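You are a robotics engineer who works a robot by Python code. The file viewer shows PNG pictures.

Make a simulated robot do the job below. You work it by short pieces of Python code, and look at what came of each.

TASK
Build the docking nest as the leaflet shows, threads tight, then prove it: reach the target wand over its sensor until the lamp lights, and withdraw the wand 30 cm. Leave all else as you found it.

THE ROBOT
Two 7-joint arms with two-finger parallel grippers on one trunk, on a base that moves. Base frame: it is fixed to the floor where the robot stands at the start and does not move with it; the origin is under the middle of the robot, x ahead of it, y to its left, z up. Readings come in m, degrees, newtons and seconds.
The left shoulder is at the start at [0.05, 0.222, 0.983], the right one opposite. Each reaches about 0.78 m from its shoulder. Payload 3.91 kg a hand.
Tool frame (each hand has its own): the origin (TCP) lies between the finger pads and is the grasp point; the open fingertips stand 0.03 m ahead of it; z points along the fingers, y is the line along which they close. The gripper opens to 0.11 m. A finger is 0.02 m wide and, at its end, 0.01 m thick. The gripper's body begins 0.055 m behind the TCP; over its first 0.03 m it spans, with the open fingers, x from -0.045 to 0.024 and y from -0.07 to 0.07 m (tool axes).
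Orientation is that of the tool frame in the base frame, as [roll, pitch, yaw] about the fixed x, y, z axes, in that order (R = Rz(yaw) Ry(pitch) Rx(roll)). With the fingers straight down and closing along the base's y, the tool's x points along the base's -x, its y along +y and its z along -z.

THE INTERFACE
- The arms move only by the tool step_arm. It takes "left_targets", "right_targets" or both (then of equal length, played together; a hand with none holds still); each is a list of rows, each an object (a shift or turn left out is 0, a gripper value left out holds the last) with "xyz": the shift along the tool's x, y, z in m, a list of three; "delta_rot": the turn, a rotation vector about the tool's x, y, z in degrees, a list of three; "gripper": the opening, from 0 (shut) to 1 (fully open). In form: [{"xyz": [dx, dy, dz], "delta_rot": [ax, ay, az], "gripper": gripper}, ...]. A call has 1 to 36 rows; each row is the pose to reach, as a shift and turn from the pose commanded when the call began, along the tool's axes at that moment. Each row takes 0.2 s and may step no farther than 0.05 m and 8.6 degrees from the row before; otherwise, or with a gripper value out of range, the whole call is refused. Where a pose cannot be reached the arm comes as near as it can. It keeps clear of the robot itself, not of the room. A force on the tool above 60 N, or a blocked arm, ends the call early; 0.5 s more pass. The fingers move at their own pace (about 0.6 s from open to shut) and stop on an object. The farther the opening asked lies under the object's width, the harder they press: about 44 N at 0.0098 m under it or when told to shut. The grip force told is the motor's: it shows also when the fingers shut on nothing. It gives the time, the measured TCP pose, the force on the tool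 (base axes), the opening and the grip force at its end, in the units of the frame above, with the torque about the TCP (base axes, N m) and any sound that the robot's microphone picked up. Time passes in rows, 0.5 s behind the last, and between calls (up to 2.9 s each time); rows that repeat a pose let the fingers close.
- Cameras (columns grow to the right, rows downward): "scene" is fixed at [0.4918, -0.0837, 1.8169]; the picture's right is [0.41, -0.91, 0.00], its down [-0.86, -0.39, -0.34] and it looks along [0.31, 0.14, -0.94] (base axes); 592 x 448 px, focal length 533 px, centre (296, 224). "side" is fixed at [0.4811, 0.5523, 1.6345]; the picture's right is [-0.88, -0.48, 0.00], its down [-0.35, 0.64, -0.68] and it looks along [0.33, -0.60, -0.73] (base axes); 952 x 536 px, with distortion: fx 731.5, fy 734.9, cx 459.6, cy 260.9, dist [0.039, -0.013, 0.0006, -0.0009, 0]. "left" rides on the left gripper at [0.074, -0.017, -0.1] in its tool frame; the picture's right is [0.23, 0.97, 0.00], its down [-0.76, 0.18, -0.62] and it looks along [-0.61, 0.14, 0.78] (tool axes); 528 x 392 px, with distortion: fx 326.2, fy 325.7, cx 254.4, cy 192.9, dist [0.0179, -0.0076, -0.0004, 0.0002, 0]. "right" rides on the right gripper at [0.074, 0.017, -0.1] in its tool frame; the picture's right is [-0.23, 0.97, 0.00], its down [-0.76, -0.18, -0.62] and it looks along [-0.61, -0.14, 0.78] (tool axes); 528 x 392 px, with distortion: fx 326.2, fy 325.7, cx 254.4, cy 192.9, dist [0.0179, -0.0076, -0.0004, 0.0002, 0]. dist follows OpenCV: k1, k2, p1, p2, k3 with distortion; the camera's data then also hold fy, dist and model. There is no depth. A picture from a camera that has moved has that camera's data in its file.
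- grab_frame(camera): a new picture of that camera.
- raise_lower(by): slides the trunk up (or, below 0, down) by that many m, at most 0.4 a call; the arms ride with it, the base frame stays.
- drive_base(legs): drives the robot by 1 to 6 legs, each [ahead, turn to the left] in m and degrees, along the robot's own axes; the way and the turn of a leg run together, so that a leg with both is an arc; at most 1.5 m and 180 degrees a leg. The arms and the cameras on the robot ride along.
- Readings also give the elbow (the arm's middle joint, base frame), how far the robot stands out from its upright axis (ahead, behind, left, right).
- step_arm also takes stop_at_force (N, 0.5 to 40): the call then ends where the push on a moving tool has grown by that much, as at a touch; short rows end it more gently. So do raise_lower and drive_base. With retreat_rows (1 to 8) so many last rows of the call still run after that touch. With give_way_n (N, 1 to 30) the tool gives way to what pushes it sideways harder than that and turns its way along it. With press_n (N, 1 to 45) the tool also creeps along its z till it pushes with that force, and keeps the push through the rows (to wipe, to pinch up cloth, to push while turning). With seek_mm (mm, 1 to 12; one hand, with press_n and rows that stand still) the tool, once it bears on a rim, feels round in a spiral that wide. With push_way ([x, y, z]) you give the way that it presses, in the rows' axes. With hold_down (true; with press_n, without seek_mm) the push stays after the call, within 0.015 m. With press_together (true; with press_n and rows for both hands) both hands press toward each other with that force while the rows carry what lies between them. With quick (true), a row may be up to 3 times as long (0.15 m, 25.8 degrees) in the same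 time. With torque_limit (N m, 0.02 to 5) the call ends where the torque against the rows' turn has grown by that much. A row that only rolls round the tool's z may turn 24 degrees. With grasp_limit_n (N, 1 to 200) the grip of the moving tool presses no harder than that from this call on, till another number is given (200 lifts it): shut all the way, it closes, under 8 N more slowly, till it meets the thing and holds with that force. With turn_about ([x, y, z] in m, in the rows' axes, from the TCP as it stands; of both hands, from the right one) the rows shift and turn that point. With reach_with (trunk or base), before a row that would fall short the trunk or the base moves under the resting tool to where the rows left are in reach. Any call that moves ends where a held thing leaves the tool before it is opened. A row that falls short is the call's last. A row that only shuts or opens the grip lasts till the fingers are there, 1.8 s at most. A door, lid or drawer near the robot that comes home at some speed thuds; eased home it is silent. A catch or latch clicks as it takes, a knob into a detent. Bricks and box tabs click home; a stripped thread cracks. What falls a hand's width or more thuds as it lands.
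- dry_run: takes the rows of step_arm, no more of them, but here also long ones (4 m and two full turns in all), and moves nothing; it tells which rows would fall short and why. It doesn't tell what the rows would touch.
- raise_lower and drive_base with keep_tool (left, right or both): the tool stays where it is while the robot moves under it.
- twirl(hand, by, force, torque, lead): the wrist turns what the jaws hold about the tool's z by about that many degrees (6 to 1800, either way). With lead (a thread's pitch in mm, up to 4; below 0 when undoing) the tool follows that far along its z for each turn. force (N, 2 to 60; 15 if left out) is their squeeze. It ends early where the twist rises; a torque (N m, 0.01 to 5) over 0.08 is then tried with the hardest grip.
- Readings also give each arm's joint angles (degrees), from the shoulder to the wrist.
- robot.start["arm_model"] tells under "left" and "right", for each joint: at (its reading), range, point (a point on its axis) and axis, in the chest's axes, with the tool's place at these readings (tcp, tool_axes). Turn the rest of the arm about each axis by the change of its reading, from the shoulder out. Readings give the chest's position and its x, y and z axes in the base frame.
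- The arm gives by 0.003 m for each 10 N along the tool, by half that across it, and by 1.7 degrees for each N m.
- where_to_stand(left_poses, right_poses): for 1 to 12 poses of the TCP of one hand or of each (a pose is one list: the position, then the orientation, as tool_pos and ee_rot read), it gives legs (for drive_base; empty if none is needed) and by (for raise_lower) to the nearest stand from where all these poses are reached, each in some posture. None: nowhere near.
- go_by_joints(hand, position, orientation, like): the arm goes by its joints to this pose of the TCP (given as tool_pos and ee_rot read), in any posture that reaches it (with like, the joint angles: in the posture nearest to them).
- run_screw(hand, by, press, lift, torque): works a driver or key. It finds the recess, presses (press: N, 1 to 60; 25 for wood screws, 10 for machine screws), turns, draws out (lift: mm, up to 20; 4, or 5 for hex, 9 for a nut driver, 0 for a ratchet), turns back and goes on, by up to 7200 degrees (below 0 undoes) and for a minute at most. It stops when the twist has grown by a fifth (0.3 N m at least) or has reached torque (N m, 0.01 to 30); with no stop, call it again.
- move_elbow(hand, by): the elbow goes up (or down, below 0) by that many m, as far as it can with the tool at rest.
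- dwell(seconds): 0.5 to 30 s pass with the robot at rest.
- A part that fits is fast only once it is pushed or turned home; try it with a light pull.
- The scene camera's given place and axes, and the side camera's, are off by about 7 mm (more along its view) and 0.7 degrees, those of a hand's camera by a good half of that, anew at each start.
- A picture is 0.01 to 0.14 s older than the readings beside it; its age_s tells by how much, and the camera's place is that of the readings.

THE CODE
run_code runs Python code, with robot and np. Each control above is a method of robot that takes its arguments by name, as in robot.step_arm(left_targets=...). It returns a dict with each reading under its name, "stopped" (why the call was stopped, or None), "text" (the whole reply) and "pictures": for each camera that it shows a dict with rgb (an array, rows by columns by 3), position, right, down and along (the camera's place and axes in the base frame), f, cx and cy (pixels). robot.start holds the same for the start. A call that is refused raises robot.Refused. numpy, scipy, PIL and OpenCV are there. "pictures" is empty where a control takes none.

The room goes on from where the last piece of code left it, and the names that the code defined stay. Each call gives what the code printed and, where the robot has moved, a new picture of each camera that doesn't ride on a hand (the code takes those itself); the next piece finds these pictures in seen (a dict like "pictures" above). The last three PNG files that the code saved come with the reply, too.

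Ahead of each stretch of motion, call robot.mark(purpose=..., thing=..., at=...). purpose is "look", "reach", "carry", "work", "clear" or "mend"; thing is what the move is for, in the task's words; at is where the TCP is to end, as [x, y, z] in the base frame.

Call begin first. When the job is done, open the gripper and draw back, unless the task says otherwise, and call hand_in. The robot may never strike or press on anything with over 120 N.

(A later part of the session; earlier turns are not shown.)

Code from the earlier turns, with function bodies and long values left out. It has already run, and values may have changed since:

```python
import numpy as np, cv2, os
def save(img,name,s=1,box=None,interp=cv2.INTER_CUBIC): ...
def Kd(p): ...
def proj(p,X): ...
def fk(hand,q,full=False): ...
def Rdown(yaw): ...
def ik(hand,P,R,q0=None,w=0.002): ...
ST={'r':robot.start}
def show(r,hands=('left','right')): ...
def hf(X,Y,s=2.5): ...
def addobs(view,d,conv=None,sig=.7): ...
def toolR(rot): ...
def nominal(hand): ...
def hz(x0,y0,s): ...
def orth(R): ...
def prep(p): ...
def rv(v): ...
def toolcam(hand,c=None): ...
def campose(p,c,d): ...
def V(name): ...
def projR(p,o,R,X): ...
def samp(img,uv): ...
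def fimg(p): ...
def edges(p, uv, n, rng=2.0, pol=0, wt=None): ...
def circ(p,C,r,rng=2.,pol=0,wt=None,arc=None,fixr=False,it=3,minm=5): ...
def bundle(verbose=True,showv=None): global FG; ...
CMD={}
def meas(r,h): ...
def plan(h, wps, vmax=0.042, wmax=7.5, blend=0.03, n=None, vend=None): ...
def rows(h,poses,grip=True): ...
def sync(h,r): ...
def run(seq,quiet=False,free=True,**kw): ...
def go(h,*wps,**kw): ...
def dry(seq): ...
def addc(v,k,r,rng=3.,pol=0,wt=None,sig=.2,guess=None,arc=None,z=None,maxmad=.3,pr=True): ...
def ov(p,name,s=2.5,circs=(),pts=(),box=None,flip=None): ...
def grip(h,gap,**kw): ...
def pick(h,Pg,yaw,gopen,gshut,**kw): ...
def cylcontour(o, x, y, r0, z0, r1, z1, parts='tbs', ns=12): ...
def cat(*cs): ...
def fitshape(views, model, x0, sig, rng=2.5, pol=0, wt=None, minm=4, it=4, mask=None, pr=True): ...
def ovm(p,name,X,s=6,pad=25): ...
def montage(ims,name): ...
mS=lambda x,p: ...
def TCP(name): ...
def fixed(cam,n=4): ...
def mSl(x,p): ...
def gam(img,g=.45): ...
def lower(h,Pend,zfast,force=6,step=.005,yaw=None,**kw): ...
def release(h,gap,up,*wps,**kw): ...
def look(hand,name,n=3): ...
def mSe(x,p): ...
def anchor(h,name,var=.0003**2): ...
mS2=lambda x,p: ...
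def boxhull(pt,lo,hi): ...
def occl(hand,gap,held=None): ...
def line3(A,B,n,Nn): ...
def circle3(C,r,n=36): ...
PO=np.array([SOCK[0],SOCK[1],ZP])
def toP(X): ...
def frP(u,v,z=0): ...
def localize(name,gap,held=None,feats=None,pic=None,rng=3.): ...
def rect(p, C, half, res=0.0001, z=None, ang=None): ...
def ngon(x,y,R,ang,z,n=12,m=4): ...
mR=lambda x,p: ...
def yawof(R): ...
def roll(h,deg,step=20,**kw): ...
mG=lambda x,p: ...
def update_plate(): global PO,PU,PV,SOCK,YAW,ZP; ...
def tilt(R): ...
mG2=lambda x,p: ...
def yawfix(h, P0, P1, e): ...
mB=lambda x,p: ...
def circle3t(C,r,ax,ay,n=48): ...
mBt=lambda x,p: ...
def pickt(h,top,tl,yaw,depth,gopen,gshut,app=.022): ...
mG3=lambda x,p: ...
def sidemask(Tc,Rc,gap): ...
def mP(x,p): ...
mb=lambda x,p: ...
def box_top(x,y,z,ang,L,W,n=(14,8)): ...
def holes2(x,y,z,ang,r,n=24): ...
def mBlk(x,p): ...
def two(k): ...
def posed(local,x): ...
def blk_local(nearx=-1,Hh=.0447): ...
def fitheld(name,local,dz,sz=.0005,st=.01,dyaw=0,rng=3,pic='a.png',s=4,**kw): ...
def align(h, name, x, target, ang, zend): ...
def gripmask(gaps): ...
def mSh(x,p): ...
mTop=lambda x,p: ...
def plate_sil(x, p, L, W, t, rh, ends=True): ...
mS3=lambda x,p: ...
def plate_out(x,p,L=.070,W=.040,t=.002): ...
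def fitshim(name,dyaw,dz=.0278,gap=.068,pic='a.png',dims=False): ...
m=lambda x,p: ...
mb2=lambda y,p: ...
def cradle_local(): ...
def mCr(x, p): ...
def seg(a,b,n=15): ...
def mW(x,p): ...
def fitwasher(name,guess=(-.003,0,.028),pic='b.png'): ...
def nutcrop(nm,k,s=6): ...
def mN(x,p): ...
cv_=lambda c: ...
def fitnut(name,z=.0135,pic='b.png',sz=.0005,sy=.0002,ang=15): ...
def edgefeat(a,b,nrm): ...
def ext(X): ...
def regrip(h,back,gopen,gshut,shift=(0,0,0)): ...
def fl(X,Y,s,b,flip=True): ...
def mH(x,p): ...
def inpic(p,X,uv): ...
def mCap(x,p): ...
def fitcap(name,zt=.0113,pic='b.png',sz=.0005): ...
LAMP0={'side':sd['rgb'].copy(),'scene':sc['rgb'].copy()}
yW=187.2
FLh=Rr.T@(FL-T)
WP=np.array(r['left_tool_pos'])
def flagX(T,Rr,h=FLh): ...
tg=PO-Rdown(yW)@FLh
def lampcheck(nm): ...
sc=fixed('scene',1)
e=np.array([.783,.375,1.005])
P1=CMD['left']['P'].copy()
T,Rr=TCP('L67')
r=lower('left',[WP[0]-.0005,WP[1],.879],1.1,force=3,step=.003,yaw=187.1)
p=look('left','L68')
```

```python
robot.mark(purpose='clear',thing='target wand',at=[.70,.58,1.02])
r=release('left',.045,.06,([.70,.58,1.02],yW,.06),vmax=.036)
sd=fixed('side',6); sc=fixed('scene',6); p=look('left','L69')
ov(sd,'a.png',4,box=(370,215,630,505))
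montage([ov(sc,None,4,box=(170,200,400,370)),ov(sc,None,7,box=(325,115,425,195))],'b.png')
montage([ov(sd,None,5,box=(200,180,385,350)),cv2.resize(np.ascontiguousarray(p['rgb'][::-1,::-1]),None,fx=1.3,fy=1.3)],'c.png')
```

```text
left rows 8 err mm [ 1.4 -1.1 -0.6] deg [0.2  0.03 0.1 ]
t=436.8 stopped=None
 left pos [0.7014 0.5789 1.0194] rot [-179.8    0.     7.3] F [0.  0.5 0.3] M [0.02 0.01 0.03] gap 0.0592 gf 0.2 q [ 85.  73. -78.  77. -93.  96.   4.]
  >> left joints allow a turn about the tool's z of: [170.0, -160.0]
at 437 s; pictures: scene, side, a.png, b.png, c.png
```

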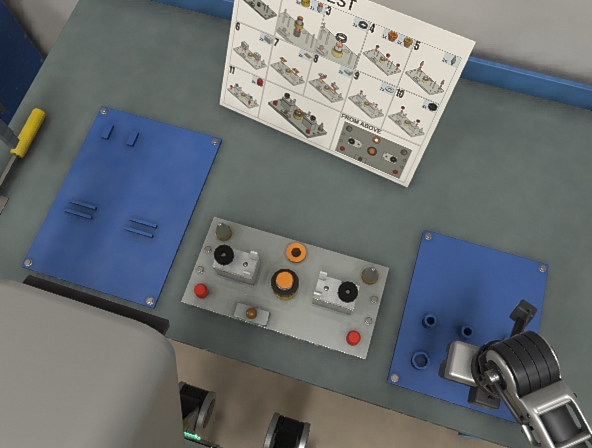

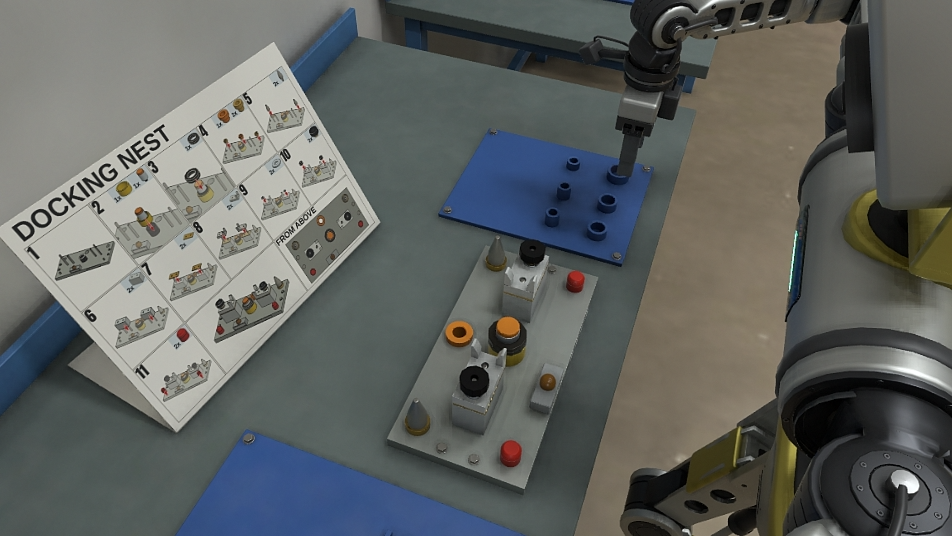

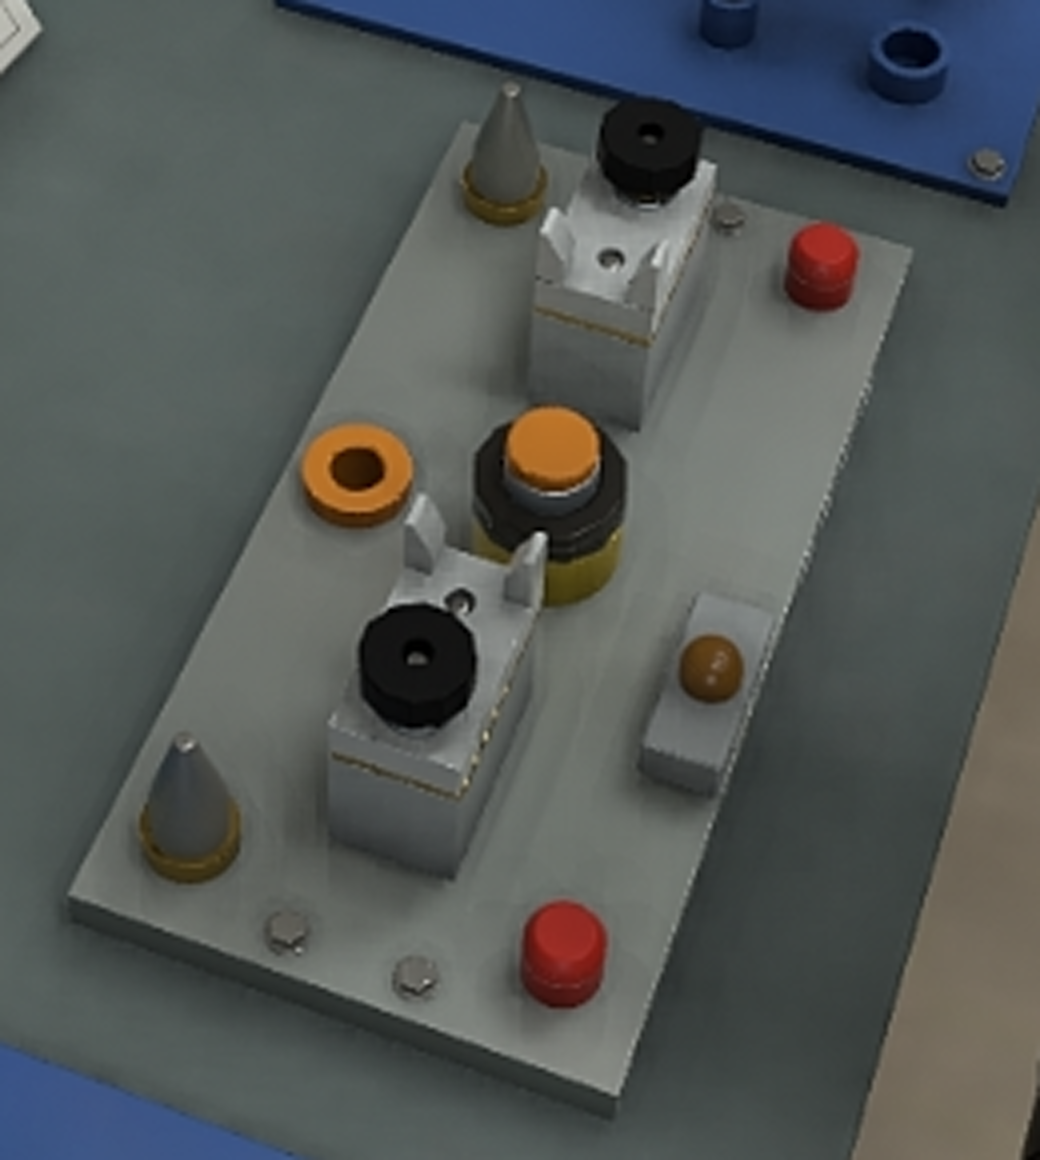

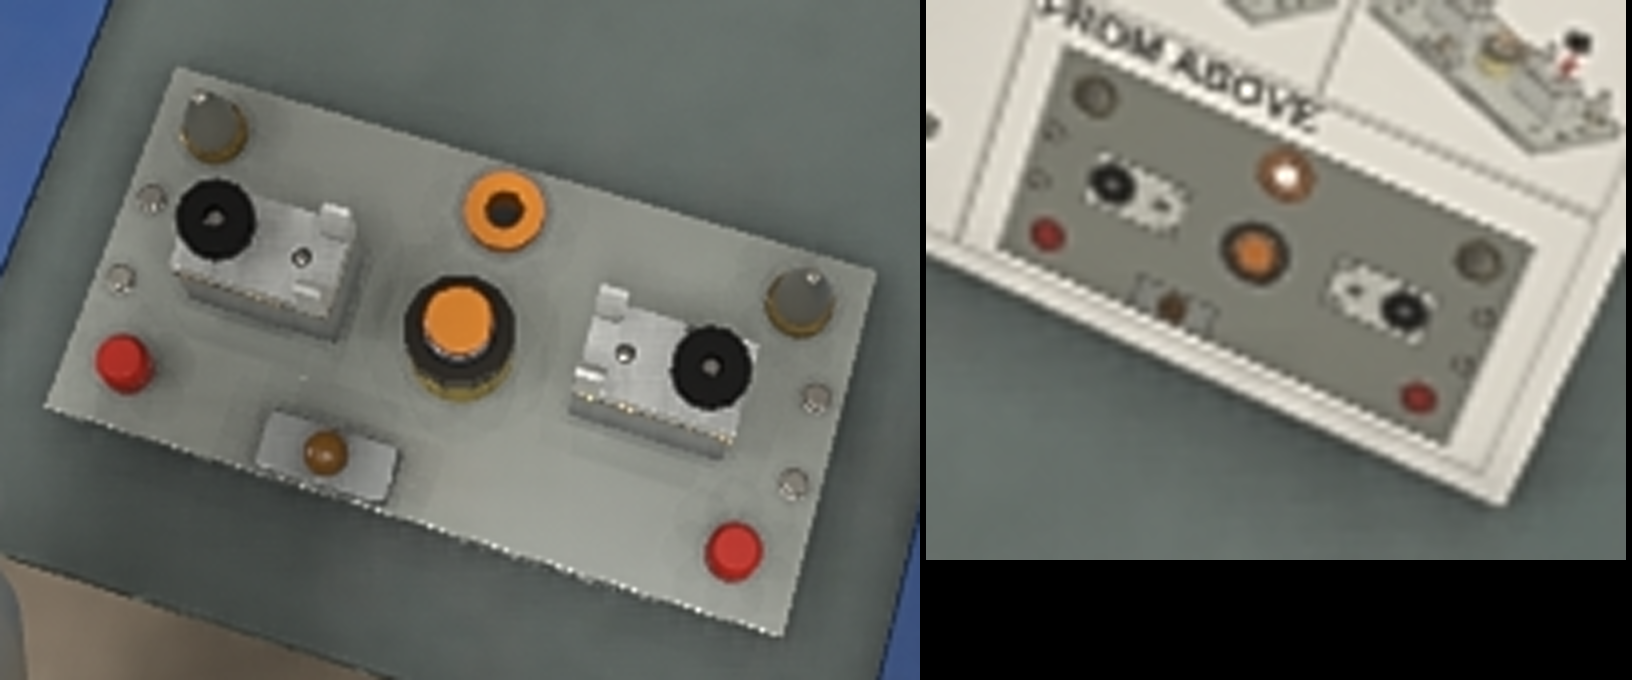

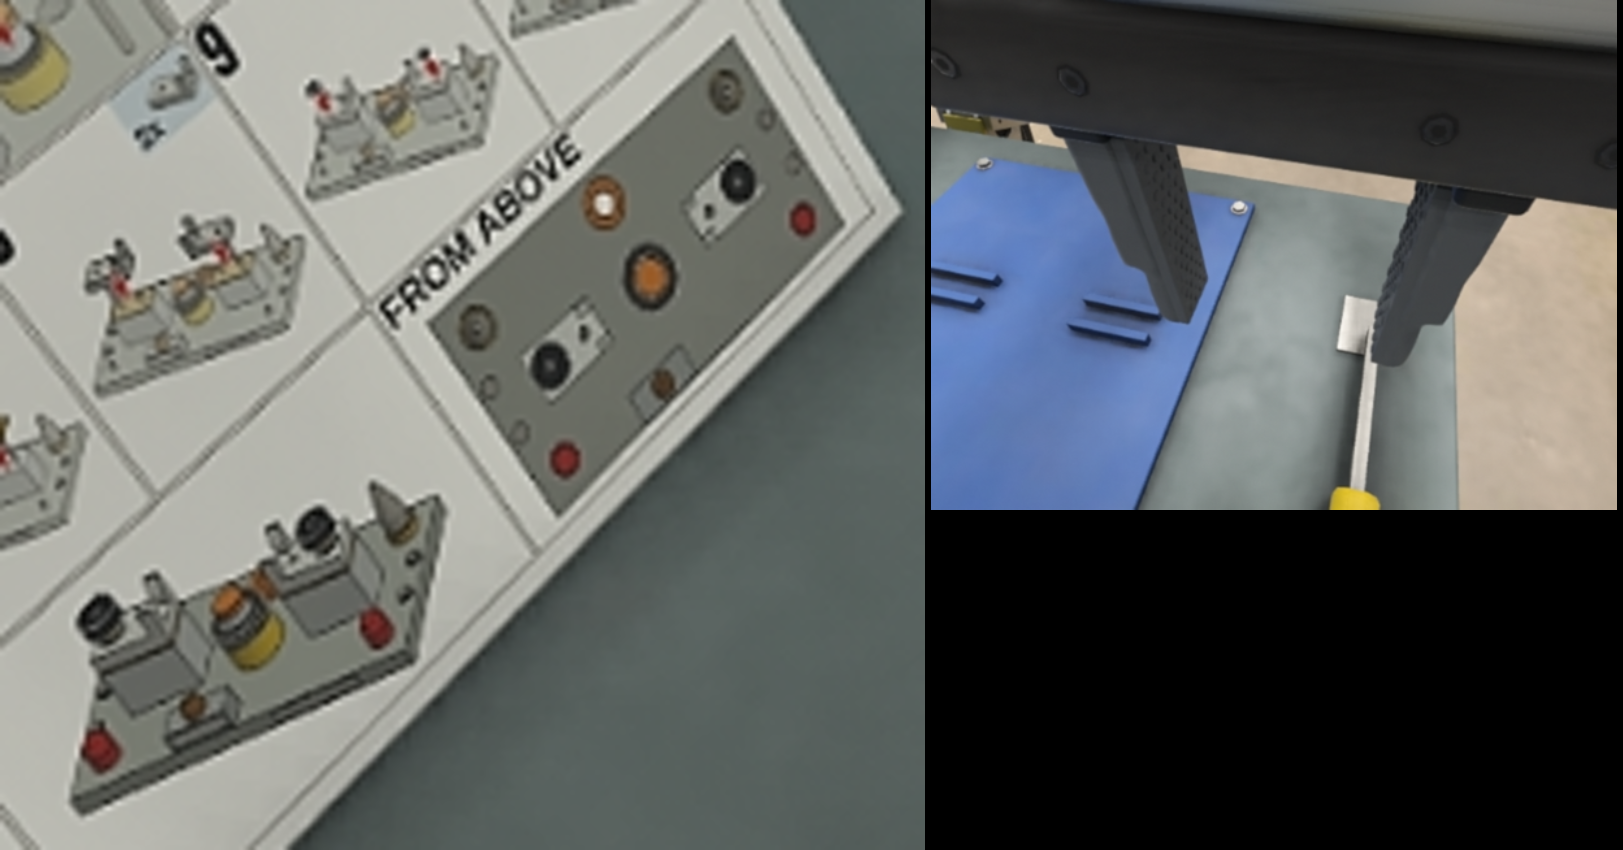

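Request:
hand_in()

```text
Handed in.
```

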